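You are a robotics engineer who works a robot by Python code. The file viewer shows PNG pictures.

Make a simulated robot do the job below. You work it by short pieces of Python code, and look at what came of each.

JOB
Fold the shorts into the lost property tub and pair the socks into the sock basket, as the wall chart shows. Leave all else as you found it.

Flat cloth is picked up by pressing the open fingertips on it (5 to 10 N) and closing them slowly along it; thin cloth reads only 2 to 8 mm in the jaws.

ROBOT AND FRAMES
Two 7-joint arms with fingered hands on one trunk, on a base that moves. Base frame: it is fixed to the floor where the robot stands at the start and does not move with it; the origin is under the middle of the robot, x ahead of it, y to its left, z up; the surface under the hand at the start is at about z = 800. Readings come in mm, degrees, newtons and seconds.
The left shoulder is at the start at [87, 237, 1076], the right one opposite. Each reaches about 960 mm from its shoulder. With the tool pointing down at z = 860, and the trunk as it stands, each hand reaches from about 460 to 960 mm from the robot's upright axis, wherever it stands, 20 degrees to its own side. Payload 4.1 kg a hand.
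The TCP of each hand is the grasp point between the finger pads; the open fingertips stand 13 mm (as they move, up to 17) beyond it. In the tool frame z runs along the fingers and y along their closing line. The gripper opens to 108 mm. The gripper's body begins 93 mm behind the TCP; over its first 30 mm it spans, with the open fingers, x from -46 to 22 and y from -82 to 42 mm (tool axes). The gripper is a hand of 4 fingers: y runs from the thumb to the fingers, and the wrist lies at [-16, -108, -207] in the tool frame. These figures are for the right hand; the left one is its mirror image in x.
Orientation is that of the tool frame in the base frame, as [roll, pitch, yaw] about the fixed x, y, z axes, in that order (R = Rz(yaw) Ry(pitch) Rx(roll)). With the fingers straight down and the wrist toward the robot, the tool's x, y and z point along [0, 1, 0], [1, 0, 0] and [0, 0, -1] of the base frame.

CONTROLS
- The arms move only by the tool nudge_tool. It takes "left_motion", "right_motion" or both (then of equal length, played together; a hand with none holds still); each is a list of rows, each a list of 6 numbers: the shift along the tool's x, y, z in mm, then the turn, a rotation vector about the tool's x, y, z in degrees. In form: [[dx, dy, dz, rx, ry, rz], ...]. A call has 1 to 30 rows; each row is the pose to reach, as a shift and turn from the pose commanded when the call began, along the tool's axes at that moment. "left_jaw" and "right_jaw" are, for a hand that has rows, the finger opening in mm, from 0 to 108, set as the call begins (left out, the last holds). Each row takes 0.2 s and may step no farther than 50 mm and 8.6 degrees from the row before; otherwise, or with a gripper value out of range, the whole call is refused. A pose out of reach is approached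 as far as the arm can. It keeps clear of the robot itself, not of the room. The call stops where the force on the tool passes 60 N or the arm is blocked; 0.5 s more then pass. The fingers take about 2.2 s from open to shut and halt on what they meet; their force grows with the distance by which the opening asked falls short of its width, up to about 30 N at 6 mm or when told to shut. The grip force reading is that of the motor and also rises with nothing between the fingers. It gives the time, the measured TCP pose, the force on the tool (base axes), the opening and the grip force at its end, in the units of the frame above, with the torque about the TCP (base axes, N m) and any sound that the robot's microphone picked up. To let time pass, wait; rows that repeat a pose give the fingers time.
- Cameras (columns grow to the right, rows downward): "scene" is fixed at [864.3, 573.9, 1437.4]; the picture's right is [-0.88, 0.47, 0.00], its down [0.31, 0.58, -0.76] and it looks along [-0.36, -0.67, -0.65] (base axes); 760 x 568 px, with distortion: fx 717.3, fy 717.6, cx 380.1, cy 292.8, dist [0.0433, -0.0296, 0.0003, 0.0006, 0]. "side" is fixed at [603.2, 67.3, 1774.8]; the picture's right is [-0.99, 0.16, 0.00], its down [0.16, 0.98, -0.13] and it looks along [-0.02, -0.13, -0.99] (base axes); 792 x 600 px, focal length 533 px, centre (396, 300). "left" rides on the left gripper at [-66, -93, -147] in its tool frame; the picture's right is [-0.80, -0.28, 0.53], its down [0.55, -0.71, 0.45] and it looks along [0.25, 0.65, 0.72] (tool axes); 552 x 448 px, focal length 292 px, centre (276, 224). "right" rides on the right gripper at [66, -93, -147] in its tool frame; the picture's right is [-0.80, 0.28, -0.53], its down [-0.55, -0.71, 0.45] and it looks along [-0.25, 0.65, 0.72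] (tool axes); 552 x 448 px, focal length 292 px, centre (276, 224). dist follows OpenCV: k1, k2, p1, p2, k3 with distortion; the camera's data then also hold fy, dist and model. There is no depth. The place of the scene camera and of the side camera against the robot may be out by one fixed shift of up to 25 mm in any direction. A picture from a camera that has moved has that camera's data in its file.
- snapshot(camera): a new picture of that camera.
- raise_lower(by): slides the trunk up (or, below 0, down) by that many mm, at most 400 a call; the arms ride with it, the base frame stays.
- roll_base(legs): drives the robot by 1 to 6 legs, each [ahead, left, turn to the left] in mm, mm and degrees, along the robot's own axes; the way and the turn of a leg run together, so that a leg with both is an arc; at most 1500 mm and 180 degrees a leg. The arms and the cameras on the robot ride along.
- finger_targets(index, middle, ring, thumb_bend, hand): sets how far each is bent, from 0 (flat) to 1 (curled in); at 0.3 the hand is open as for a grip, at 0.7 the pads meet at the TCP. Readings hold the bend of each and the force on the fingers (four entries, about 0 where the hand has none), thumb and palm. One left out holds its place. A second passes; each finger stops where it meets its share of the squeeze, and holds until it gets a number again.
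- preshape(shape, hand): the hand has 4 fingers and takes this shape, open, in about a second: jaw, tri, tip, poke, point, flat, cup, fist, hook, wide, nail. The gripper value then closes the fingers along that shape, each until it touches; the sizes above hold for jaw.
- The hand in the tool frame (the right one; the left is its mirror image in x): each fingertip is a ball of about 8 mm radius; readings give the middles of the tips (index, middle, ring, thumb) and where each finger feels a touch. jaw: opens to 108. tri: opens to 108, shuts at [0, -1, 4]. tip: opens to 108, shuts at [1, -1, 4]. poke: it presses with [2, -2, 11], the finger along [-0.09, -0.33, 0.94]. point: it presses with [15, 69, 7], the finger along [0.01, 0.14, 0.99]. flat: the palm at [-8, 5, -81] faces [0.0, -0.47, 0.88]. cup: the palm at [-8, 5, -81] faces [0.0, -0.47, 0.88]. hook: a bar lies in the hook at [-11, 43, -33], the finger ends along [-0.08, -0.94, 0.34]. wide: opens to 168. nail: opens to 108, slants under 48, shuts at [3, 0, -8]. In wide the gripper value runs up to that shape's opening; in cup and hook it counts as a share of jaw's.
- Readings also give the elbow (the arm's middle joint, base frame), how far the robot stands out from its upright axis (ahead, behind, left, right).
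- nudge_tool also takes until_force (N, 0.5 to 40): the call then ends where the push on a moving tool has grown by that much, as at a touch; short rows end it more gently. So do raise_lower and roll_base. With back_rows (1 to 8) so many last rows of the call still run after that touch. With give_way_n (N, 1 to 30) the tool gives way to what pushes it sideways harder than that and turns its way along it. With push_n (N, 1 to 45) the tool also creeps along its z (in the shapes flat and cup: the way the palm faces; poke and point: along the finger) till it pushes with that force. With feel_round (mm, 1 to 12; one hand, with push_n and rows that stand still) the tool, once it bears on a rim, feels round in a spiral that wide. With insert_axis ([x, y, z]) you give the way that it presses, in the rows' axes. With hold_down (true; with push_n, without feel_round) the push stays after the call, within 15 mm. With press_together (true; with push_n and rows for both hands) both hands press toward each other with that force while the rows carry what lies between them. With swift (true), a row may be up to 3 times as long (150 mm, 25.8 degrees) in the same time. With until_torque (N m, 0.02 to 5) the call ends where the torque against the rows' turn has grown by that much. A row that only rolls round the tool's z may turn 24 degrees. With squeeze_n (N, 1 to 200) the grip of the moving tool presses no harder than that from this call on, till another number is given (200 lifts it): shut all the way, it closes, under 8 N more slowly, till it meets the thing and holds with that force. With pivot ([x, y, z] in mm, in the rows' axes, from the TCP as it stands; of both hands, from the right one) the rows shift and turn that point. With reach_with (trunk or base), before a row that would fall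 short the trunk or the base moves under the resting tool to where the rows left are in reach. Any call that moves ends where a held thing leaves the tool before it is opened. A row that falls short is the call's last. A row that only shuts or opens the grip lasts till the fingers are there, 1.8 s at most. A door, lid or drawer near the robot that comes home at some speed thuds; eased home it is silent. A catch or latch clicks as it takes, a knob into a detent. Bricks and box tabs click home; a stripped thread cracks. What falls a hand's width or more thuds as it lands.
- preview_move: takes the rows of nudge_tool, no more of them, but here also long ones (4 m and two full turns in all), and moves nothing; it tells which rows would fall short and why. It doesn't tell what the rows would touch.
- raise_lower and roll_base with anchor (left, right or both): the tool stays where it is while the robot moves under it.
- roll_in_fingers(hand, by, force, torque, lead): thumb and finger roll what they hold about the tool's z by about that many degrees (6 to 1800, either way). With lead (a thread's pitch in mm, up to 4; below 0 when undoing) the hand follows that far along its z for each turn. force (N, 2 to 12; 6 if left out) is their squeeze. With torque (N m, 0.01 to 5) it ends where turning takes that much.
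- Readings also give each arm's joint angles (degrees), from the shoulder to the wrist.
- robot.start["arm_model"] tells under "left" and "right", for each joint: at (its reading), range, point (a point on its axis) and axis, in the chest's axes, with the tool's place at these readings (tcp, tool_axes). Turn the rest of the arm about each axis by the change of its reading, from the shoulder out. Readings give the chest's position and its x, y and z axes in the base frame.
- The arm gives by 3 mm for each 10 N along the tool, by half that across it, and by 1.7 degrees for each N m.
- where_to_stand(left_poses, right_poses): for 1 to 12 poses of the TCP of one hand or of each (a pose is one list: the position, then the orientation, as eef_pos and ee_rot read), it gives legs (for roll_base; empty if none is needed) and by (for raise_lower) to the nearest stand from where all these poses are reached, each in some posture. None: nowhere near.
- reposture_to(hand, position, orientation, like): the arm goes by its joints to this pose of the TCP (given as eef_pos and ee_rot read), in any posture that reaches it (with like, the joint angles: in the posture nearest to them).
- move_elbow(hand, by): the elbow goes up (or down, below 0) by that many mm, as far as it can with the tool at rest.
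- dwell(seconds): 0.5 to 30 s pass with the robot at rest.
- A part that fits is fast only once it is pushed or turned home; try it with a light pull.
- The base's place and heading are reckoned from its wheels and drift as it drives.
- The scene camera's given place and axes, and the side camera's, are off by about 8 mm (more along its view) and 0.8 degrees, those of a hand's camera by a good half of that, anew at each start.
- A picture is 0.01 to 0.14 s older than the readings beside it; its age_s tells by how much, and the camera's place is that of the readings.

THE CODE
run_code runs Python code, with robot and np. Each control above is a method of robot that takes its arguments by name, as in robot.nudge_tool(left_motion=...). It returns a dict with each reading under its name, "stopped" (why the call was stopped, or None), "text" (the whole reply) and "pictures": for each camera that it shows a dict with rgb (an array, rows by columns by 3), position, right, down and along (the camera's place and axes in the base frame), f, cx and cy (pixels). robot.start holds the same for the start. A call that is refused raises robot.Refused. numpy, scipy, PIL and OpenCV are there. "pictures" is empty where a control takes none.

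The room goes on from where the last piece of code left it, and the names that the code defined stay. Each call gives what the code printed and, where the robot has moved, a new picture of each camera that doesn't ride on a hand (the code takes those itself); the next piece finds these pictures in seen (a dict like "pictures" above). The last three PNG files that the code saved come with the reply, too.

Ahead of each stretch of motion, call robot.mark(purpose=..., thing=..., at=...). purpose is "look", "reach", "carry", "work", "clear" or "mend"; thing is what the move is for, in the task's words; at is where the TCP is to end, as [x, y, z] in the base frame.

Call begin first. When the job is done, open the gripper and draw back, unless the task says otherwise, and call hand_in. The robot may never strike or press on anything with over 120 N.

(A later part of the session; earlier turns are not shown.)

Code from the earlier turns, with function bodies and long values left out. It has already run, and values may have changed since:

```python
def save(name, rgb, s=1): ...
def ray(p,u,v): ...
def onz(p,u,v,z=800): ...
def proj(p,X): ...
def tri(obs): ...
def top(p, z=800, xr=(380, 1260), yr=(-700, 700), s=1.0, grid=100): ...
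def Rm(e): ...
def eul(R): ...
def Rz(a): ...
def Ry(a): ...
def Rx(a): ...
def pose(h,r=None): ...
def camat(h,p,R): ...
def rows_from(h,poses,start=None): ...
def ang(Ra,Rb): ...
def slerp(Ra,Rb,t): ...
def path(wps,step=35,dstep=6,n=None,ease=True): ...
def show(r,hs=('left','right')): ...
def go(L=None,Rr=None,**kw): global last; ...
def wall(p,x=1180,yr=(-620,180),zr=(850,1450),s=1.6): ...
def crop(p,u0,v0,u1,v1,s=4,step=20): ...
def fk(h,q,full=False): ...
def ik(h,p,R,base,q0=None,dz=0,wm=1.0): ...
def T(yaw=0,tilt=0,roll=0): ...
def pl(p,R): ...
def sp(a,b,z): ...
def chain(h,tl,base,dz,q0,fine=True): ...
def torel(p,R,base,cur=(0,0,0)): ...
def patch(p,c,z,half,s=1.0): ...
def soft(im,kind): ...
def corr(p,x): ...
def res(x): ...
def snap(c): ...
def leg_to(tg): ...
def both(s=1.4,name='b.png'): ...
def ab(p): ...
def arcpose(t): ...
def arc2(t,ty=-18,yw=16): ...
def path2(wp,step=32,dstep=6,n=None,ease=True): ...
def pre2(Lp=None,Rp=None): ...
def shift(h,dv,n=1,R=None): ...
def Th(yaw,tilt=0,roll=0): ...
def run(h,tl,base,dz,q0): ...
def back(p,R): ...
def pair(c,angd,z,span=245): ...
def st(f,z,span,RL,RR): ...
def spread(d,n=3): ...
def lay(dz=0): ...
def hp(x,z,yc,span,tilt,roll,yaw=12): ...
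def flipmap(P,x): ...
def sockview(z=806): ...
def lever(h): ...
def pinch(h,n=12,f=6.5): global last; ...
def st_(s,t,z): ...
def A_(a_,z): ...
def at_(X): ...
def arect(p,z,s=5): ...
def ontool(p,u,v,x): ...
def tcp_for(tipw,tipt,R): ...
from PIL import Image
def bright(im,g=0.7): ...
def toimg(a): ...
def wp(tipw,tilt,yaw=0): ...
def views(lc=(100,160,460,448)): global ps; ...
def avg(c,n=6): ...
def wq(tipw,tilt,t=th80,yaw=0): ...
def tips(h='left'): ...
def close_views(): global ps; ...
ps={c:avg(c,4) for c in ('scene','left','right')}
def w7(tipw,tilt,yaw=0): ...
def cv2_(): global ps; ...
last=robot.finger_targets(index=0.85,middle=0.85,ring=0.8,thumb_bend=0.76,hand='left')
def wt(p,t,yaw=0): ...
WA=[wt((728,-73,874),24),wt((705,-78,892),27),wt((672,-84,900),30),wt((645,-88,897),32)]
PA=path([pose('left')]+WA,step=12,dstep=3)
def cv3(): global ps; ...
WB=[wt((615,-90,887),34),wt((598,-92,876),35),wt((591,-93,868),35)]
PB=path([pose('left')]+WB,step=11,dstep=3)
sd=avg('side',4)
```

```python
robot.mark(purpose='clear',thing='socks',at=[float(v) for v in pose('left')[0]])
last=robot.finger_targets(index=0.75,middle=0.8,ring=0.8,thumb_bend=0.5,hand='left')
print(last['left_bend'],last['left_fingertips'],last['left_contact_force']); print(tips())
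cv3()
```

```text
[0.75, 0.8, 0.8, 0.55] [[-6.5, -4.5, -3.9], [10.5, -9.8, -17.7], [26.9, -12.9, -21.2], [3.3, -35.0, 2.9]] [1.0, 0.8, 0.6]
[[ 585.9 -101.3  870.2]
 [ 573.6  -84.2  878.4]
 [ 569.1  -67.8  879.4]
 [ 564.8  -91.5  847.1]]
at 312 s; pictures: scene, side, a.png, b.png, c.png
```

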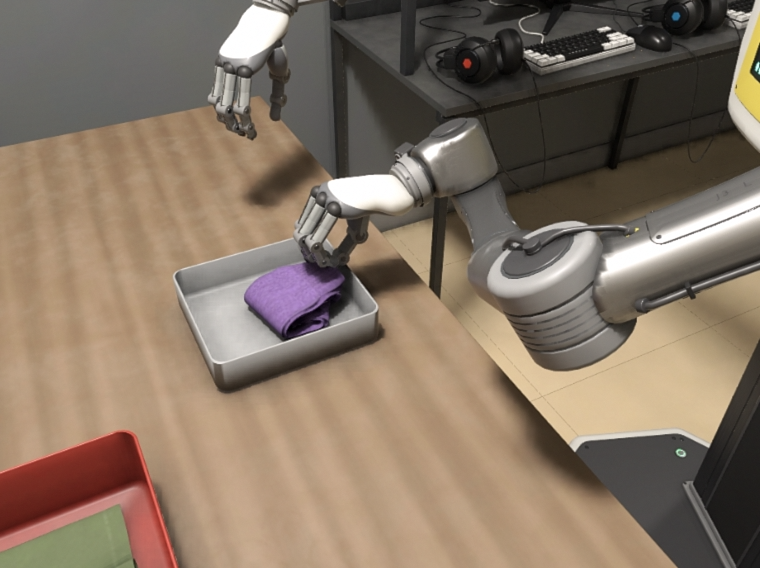

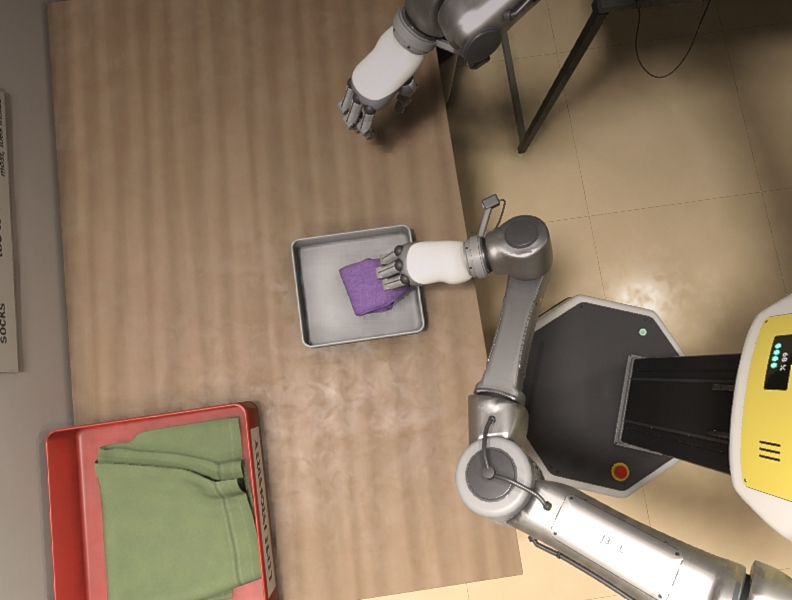

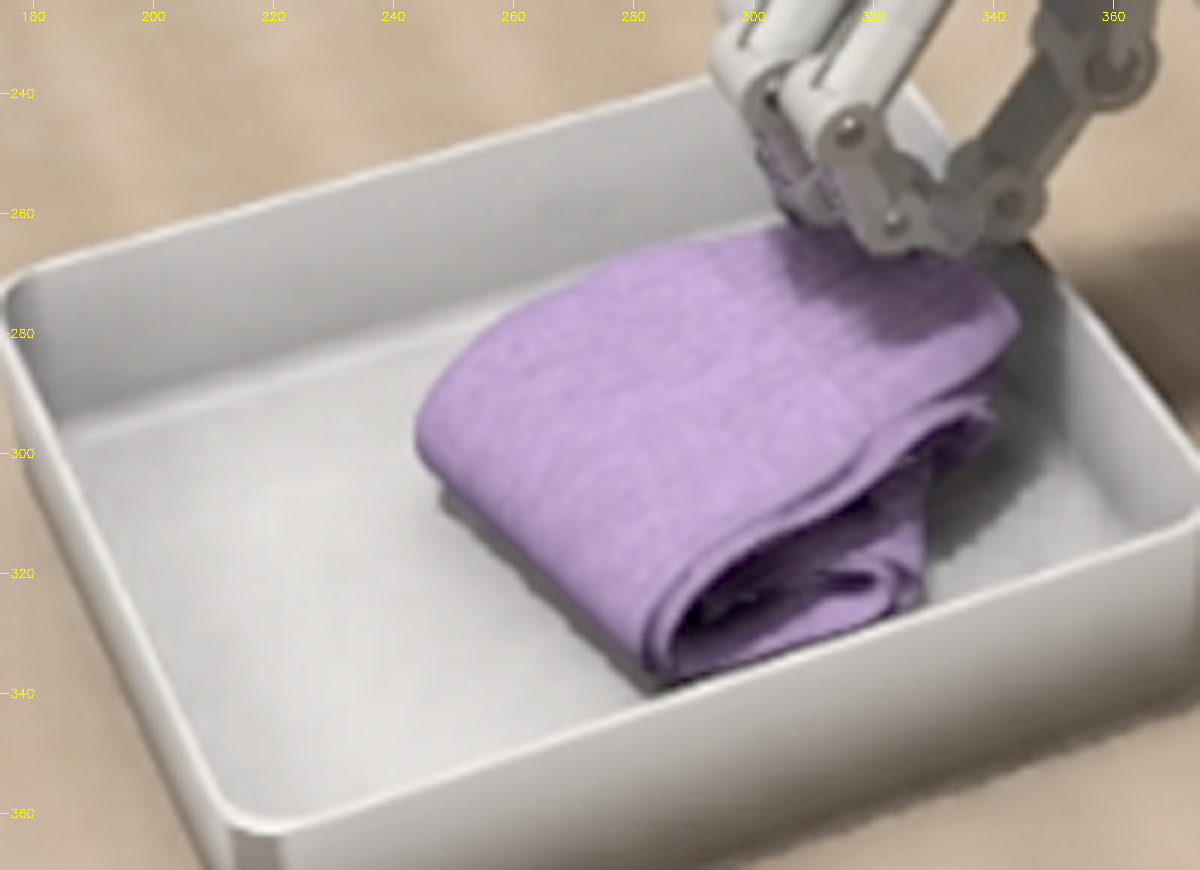

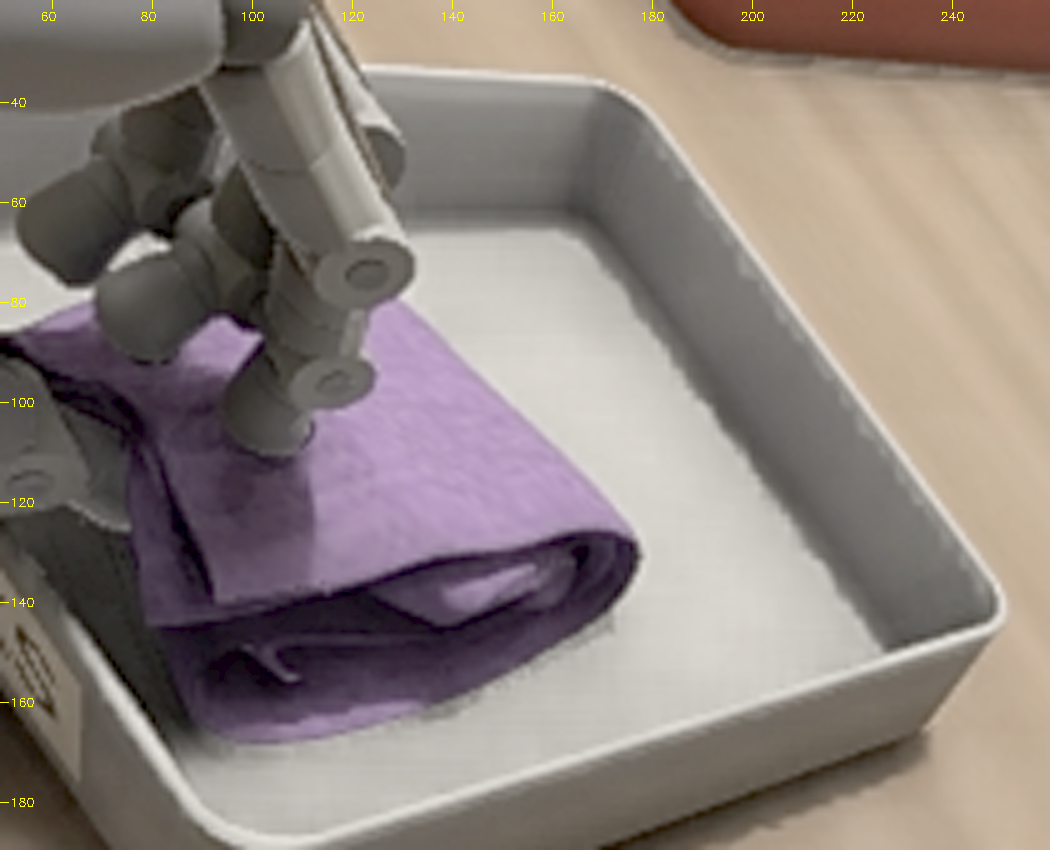

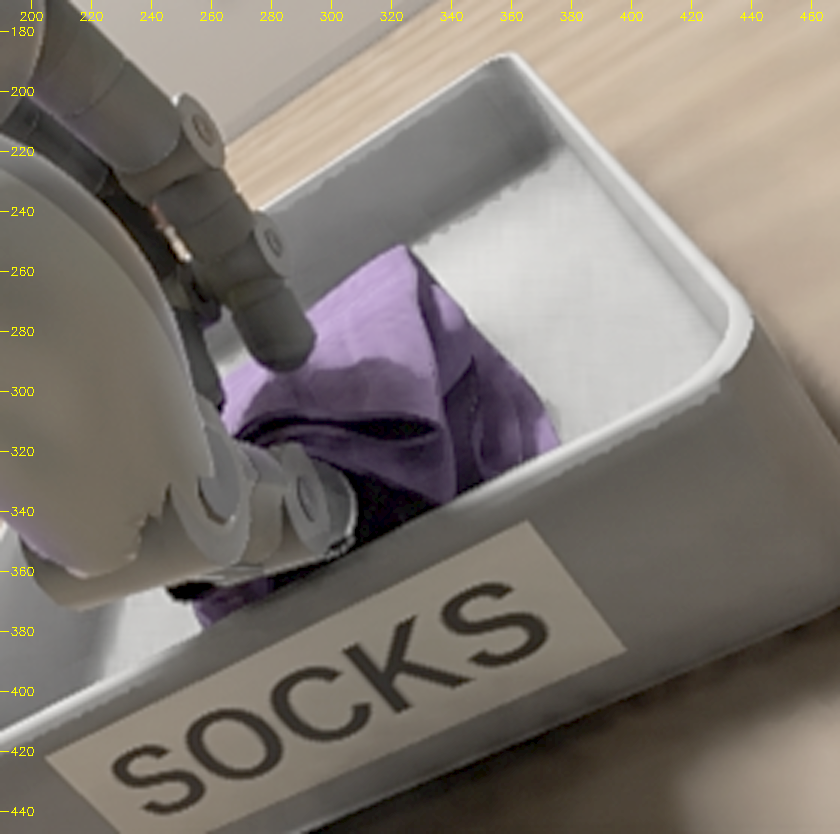

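```python
pc,_=pose('left')
W=[wt(pc+[-5,0,6],35),wt(pc+[-12,0,14],34.5),wt(pc+[-19,0,24],34),wt(pc+[-24,2,42],31)]
P=path([pose('left')]+W,step=8,dstep=3,ease=False)
pre2(P)
robot.mark(purpose='clear',thing='socks',at=[float(v) for v in P[-1][0]])
r=go(P)
print(tips())
cv3()
```

```text
every row is in reach
t 314.2 stopped None
left pos [567.9, -92.6, 910.6] rot [148.7, -0.2, 90.0] F [-0.7, 0.6, 0.4] gap 17.8 grip 0.1 ff [0.0, 0.1, 0.1, 0.0, 0.0, 0.0] elbow [480.6, 240.7, 1015.9] q [57.9, 3.1, -83.1, 89.3, -8.1, -115.5, 105.9]
[[562.  -99.1 911.6]
 [550.3 -82.1 920.7]
 [545.9 -65.7 922.1]
 [539.5 -89.2 890. ]]
at 314 s; pictures: scene, side, a.png, b.png, c.png
```

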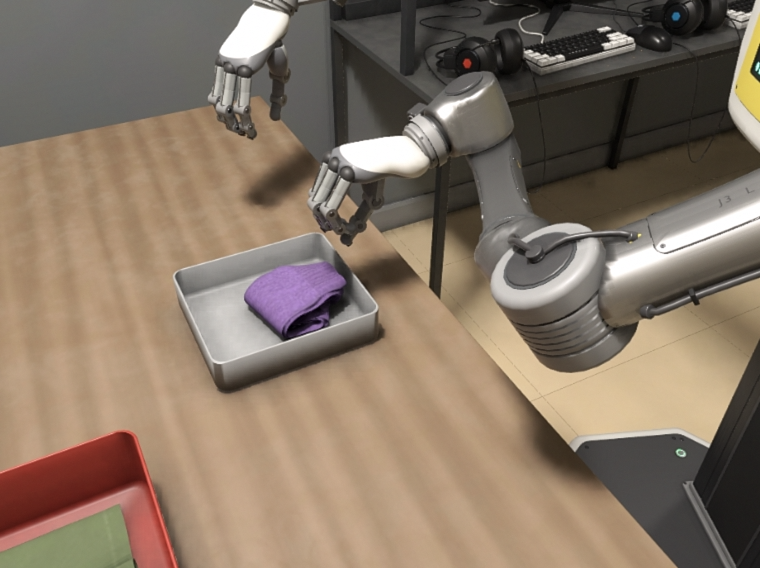

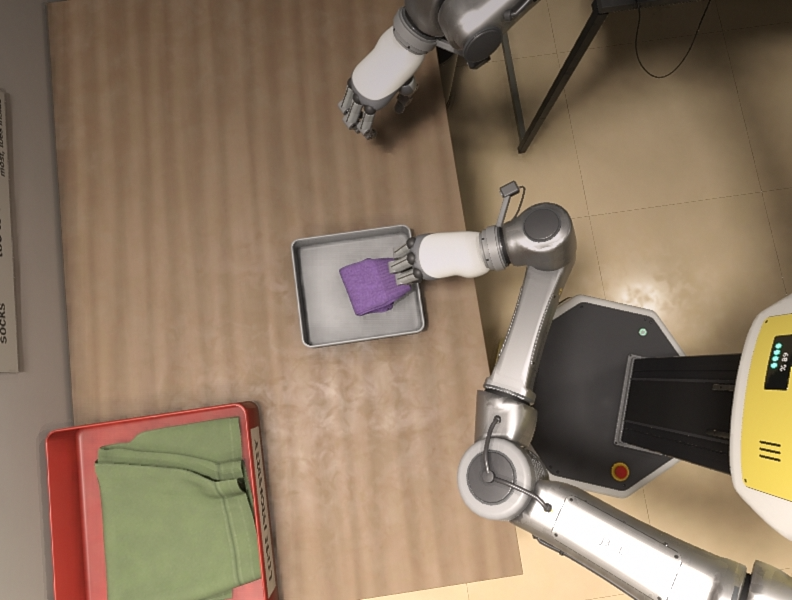

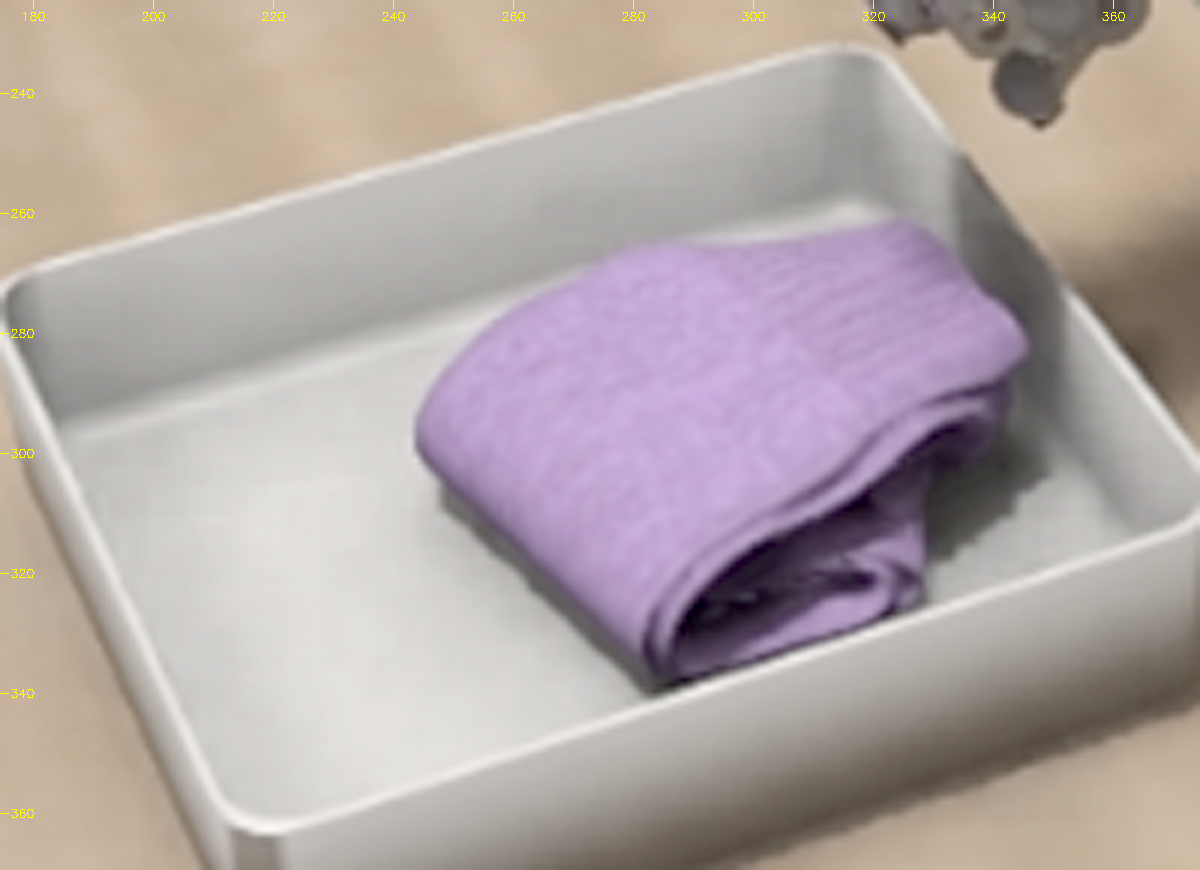

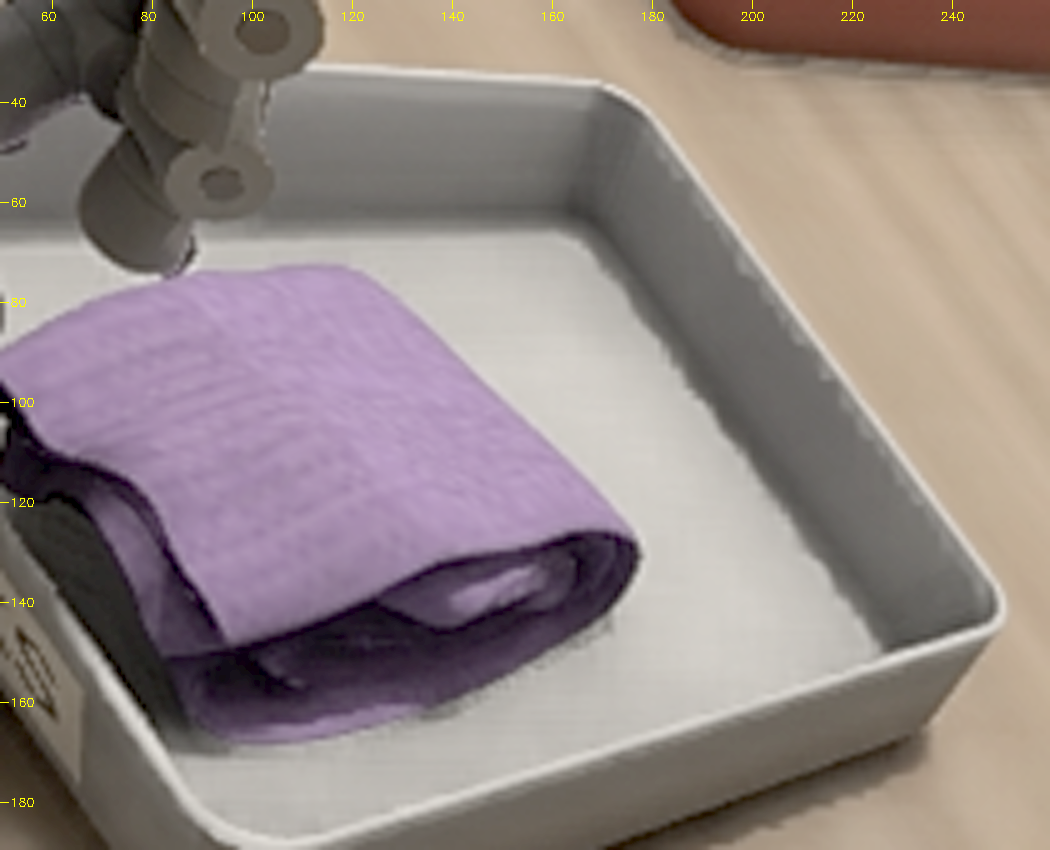

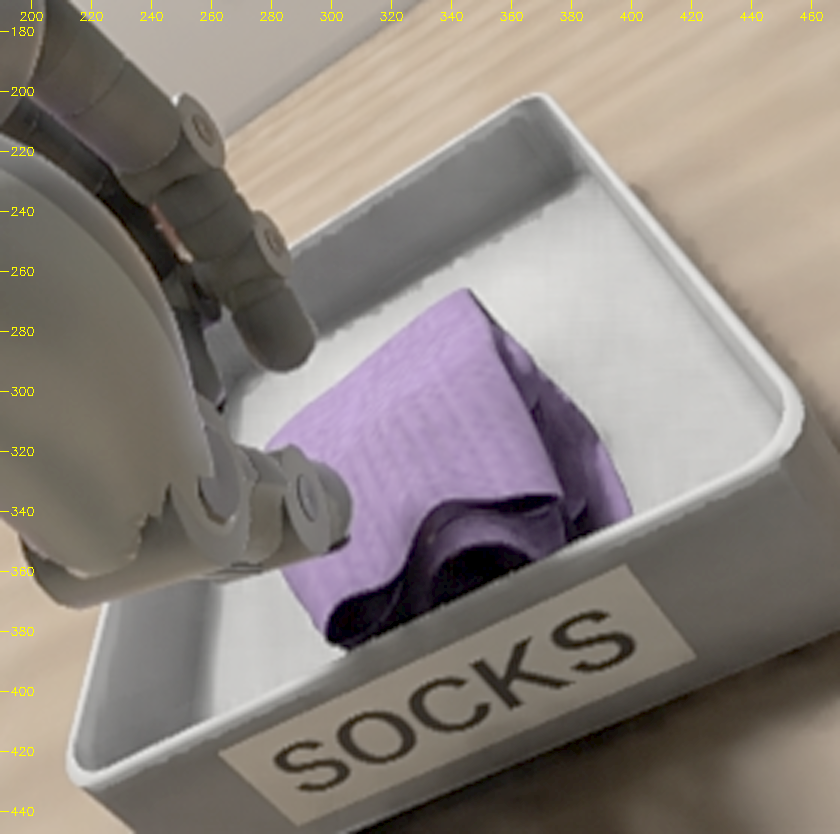

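```python
W=[wt((568,-75,945),26,-3),wt((562,20,990),18,-12),wt((550,130,1010),12,-20)]
P=path([pose('left')]+W,step=32,dstep=5)
pr,Rr_=pose('right')
PR=path([(pr,Rr_),(pr+np.array([-15,-10,50.]),Rr_)],n=len(P))
pre2(P,PR)
robot.mark(purpose='clear',thing='socks',at=[float(v) for v in P[-1][0]])
r=go(P,PR,left_jaw=90,right_jaw=90)
sd=avg('side',4); sc=avg('scene',4)
toimg(top(sd,z=835,xr=(500,800),yr=(-230,50),s=3,grid=20)).save('a.png')
bright(toimg(crop(sc,165,220,395,400,s=5,step=20)),0.7).save('b.png')
toimg(top(sd,z=815,xr=(820,1220),yr=(40,460),s=2,grid=50)).save('c.png')
```

```text
every row is in reach
t 317.3 stopped None
left pos [548.3, 132.0, 1007.6] rot [168.3, 0.2, 70.3] F [1.0, -0.6, 0.5] gap 92.7 grip 0.0 ff [0.0, 0.0, 0.0, 0.1, 0.0, 0.1] elbow [326.0, 302.3, 881.9] q [22.1, -5.9, -31.4, 136.7, -26.2, -115.5, 22.2]
right pos [542.2, -330.3, 1002.1] rot [-179.9, 0.2, 115.0] F [0.6, 0.1, 0.0] gap 92.0 grip 0.0 ff [0.1, 0.1, 0.0, 0.1, 0.0, 0.0] elbow [133.4, -378.4, 1348.6] q [94.6, 77.3, -106.5, 102.9, 113.3, -29.8, -16.1]
at 317 s; pictures: scene, side, a.png, b.png, c.png
```

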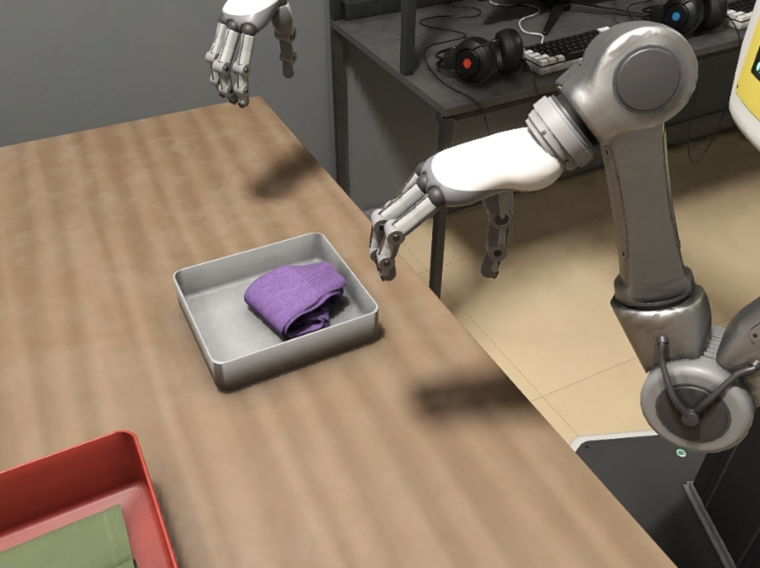

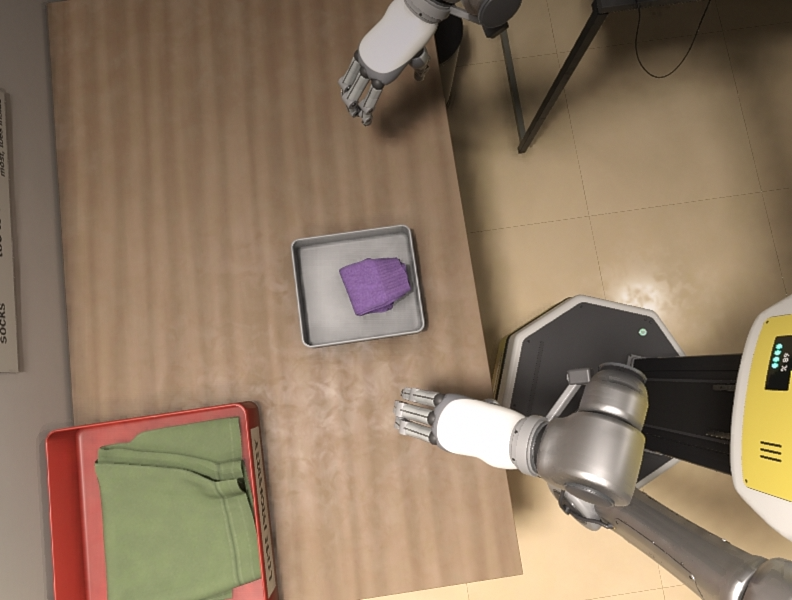

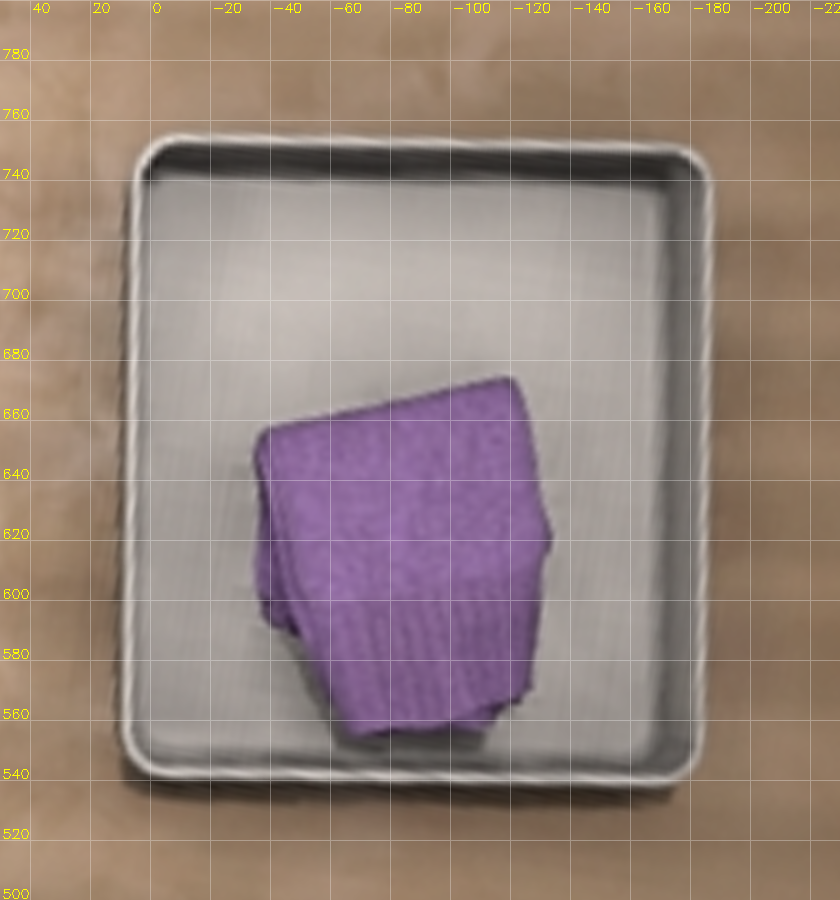

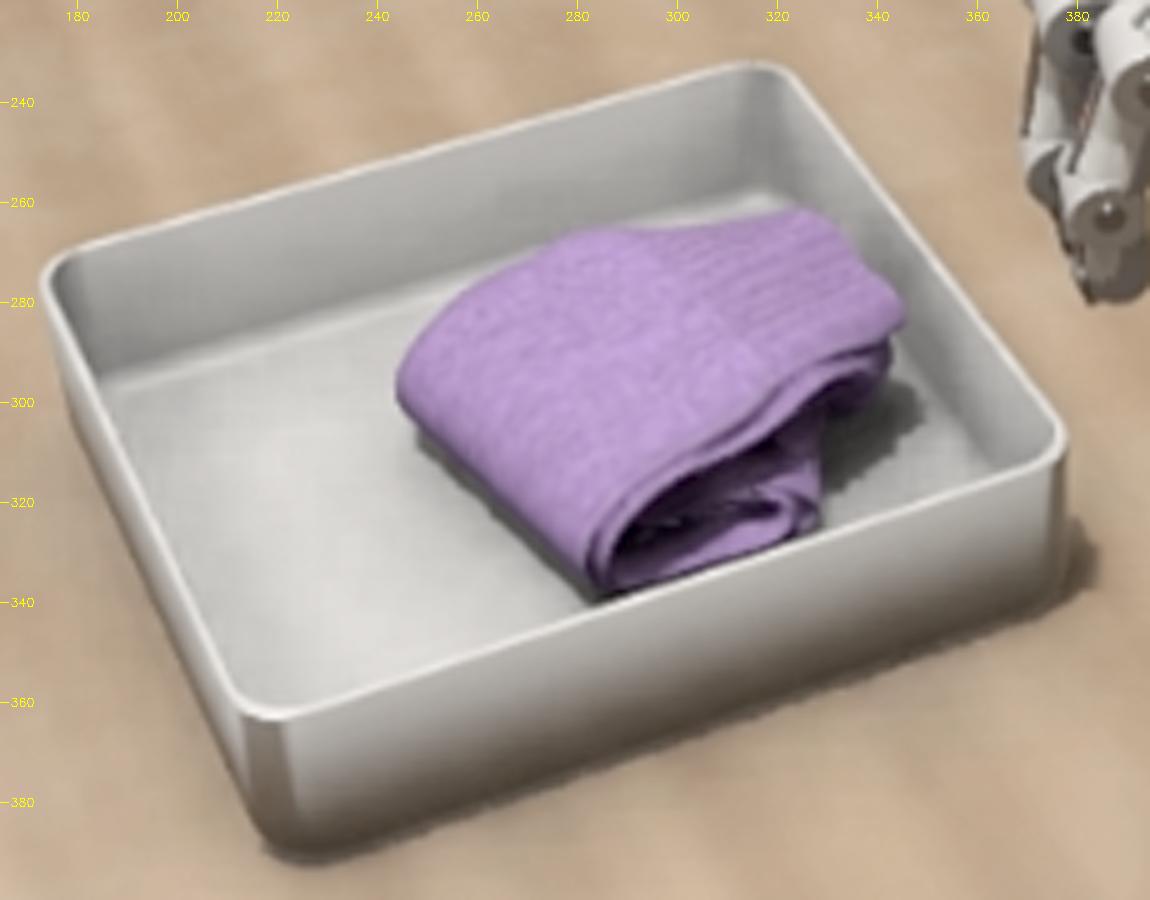

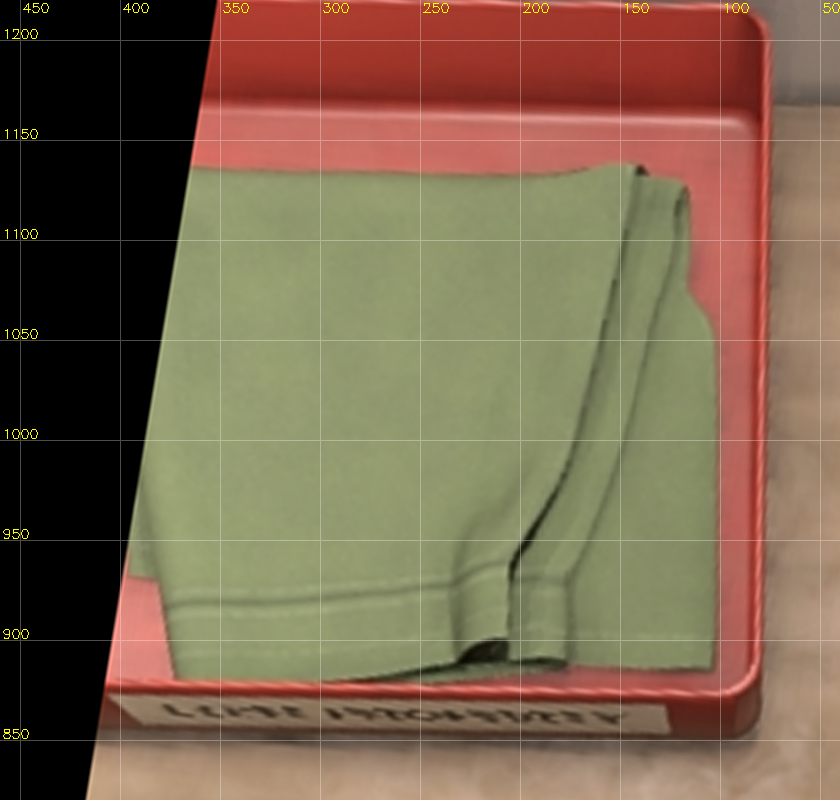

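```python
import cv2
def bundle(p):
    im=p['rgb'].astype(int)
    m=((im[...,2]>im[...,1]+15)&(im[...,0]>im[...,1]+8)).astype(np.uint8)
    m[:200]=0; m[380:]=0; m[:,:280]=0; m[:,440:]=0
    n,lab,st,_=cv2.connectedComponentsWithStats(m); k=1+np.argmax(st[1:,4])
    v,u=np.nonzero(lab==k)
    pts=np.array([onz(p,a,b,830)[:2] for a,b in zip(u[::1],v[::1])],np.float32)
    h=cv2.convexHull(pts)[:,0]
    return np.round(cv2.minAreaRect(pts)[1]),round(float(np.max(np.linalg.norm(h[:,None]-h[None],axis=2)))),np.round(pts.min(0)),np.round(pts.max(0))
print(bundle(sd))
last=robot.dwell(seconds=4)
sd2=avg('side',4); sc2=avg('scene',4)
print(bundle(sd2))
s0=robot.start['pictures']
Image.fromarray(np.hstack([s0['side']['rgb'],sd2['rgb']])).save('a.png')
Image.fromarray(np.hstack([s0['scene']['rgb'],sc2['rgb']])).save('b.png')
toimg(snap('left')['rgb']).save('c.png')
```

```text
(array([114.,  99.]), 130, array([ 555., -134.], dtype=float32), array([674., -35.], dtype=float32))
(array([114.,  99.]), 130, array([ 555., -134.], dtype=float32), array([674., -35.], dtype=float32))
at 321 s; pictures: scene, side, a.png, b.png, c.png
```

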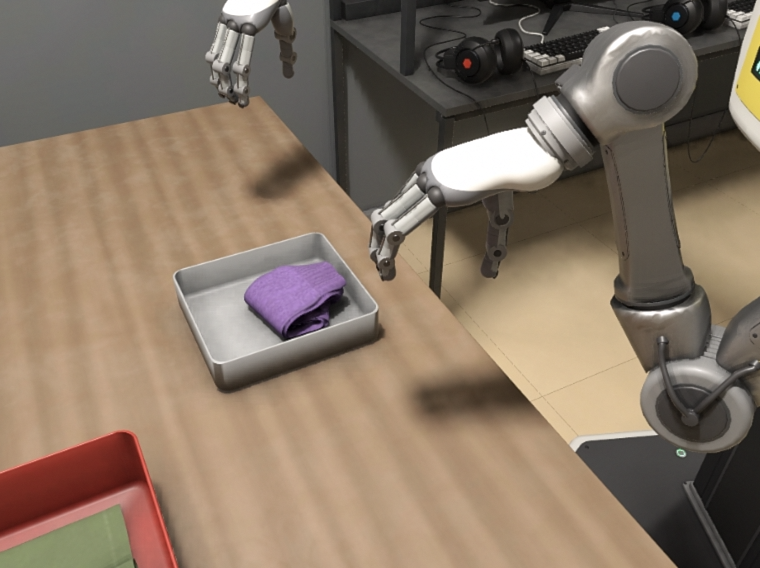

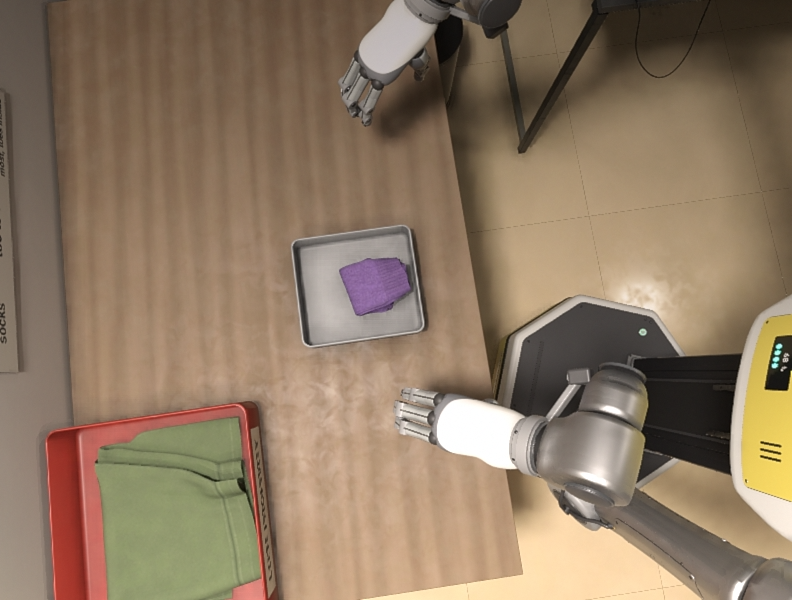

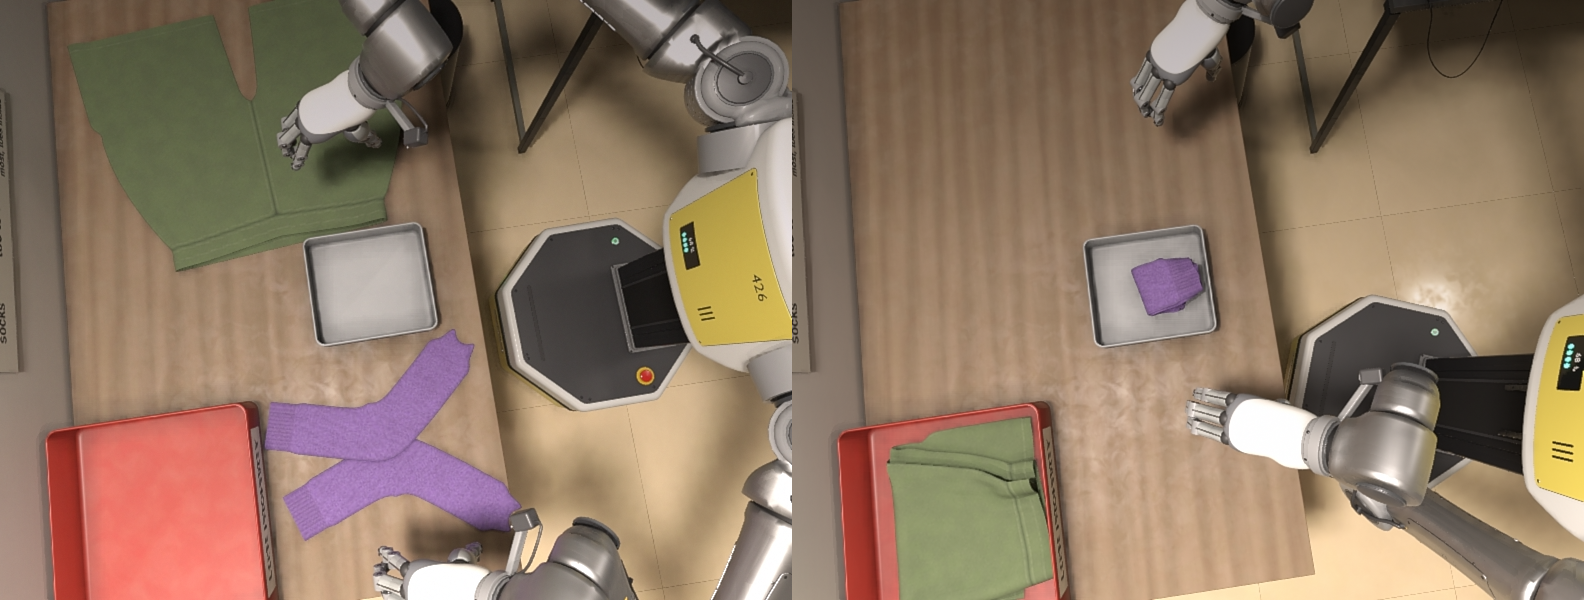

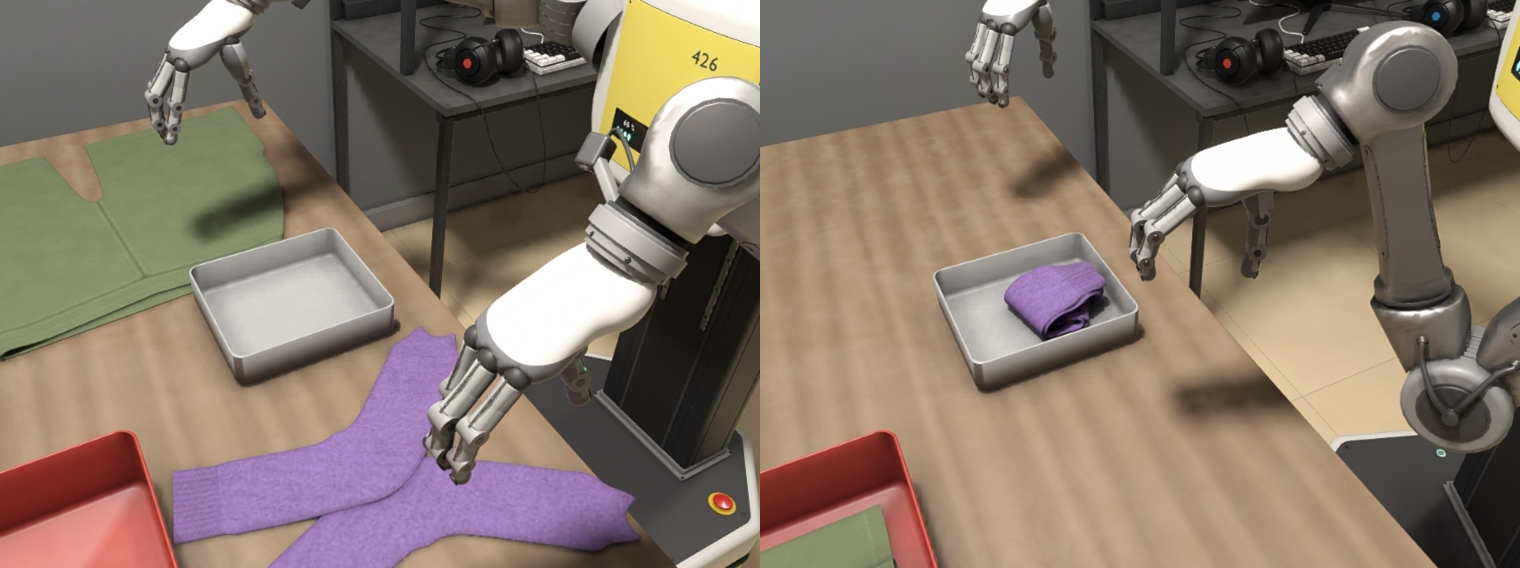

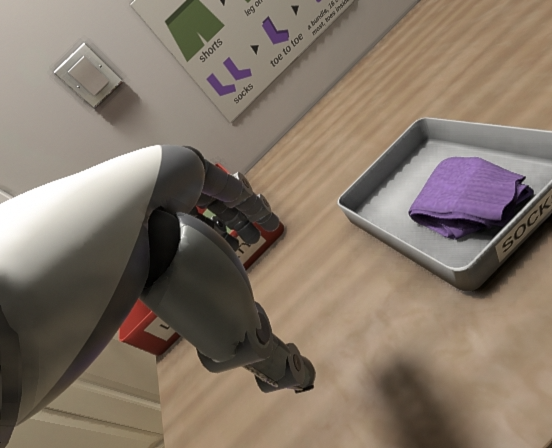

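Request:
hand_in()

```text
Handed in.
```

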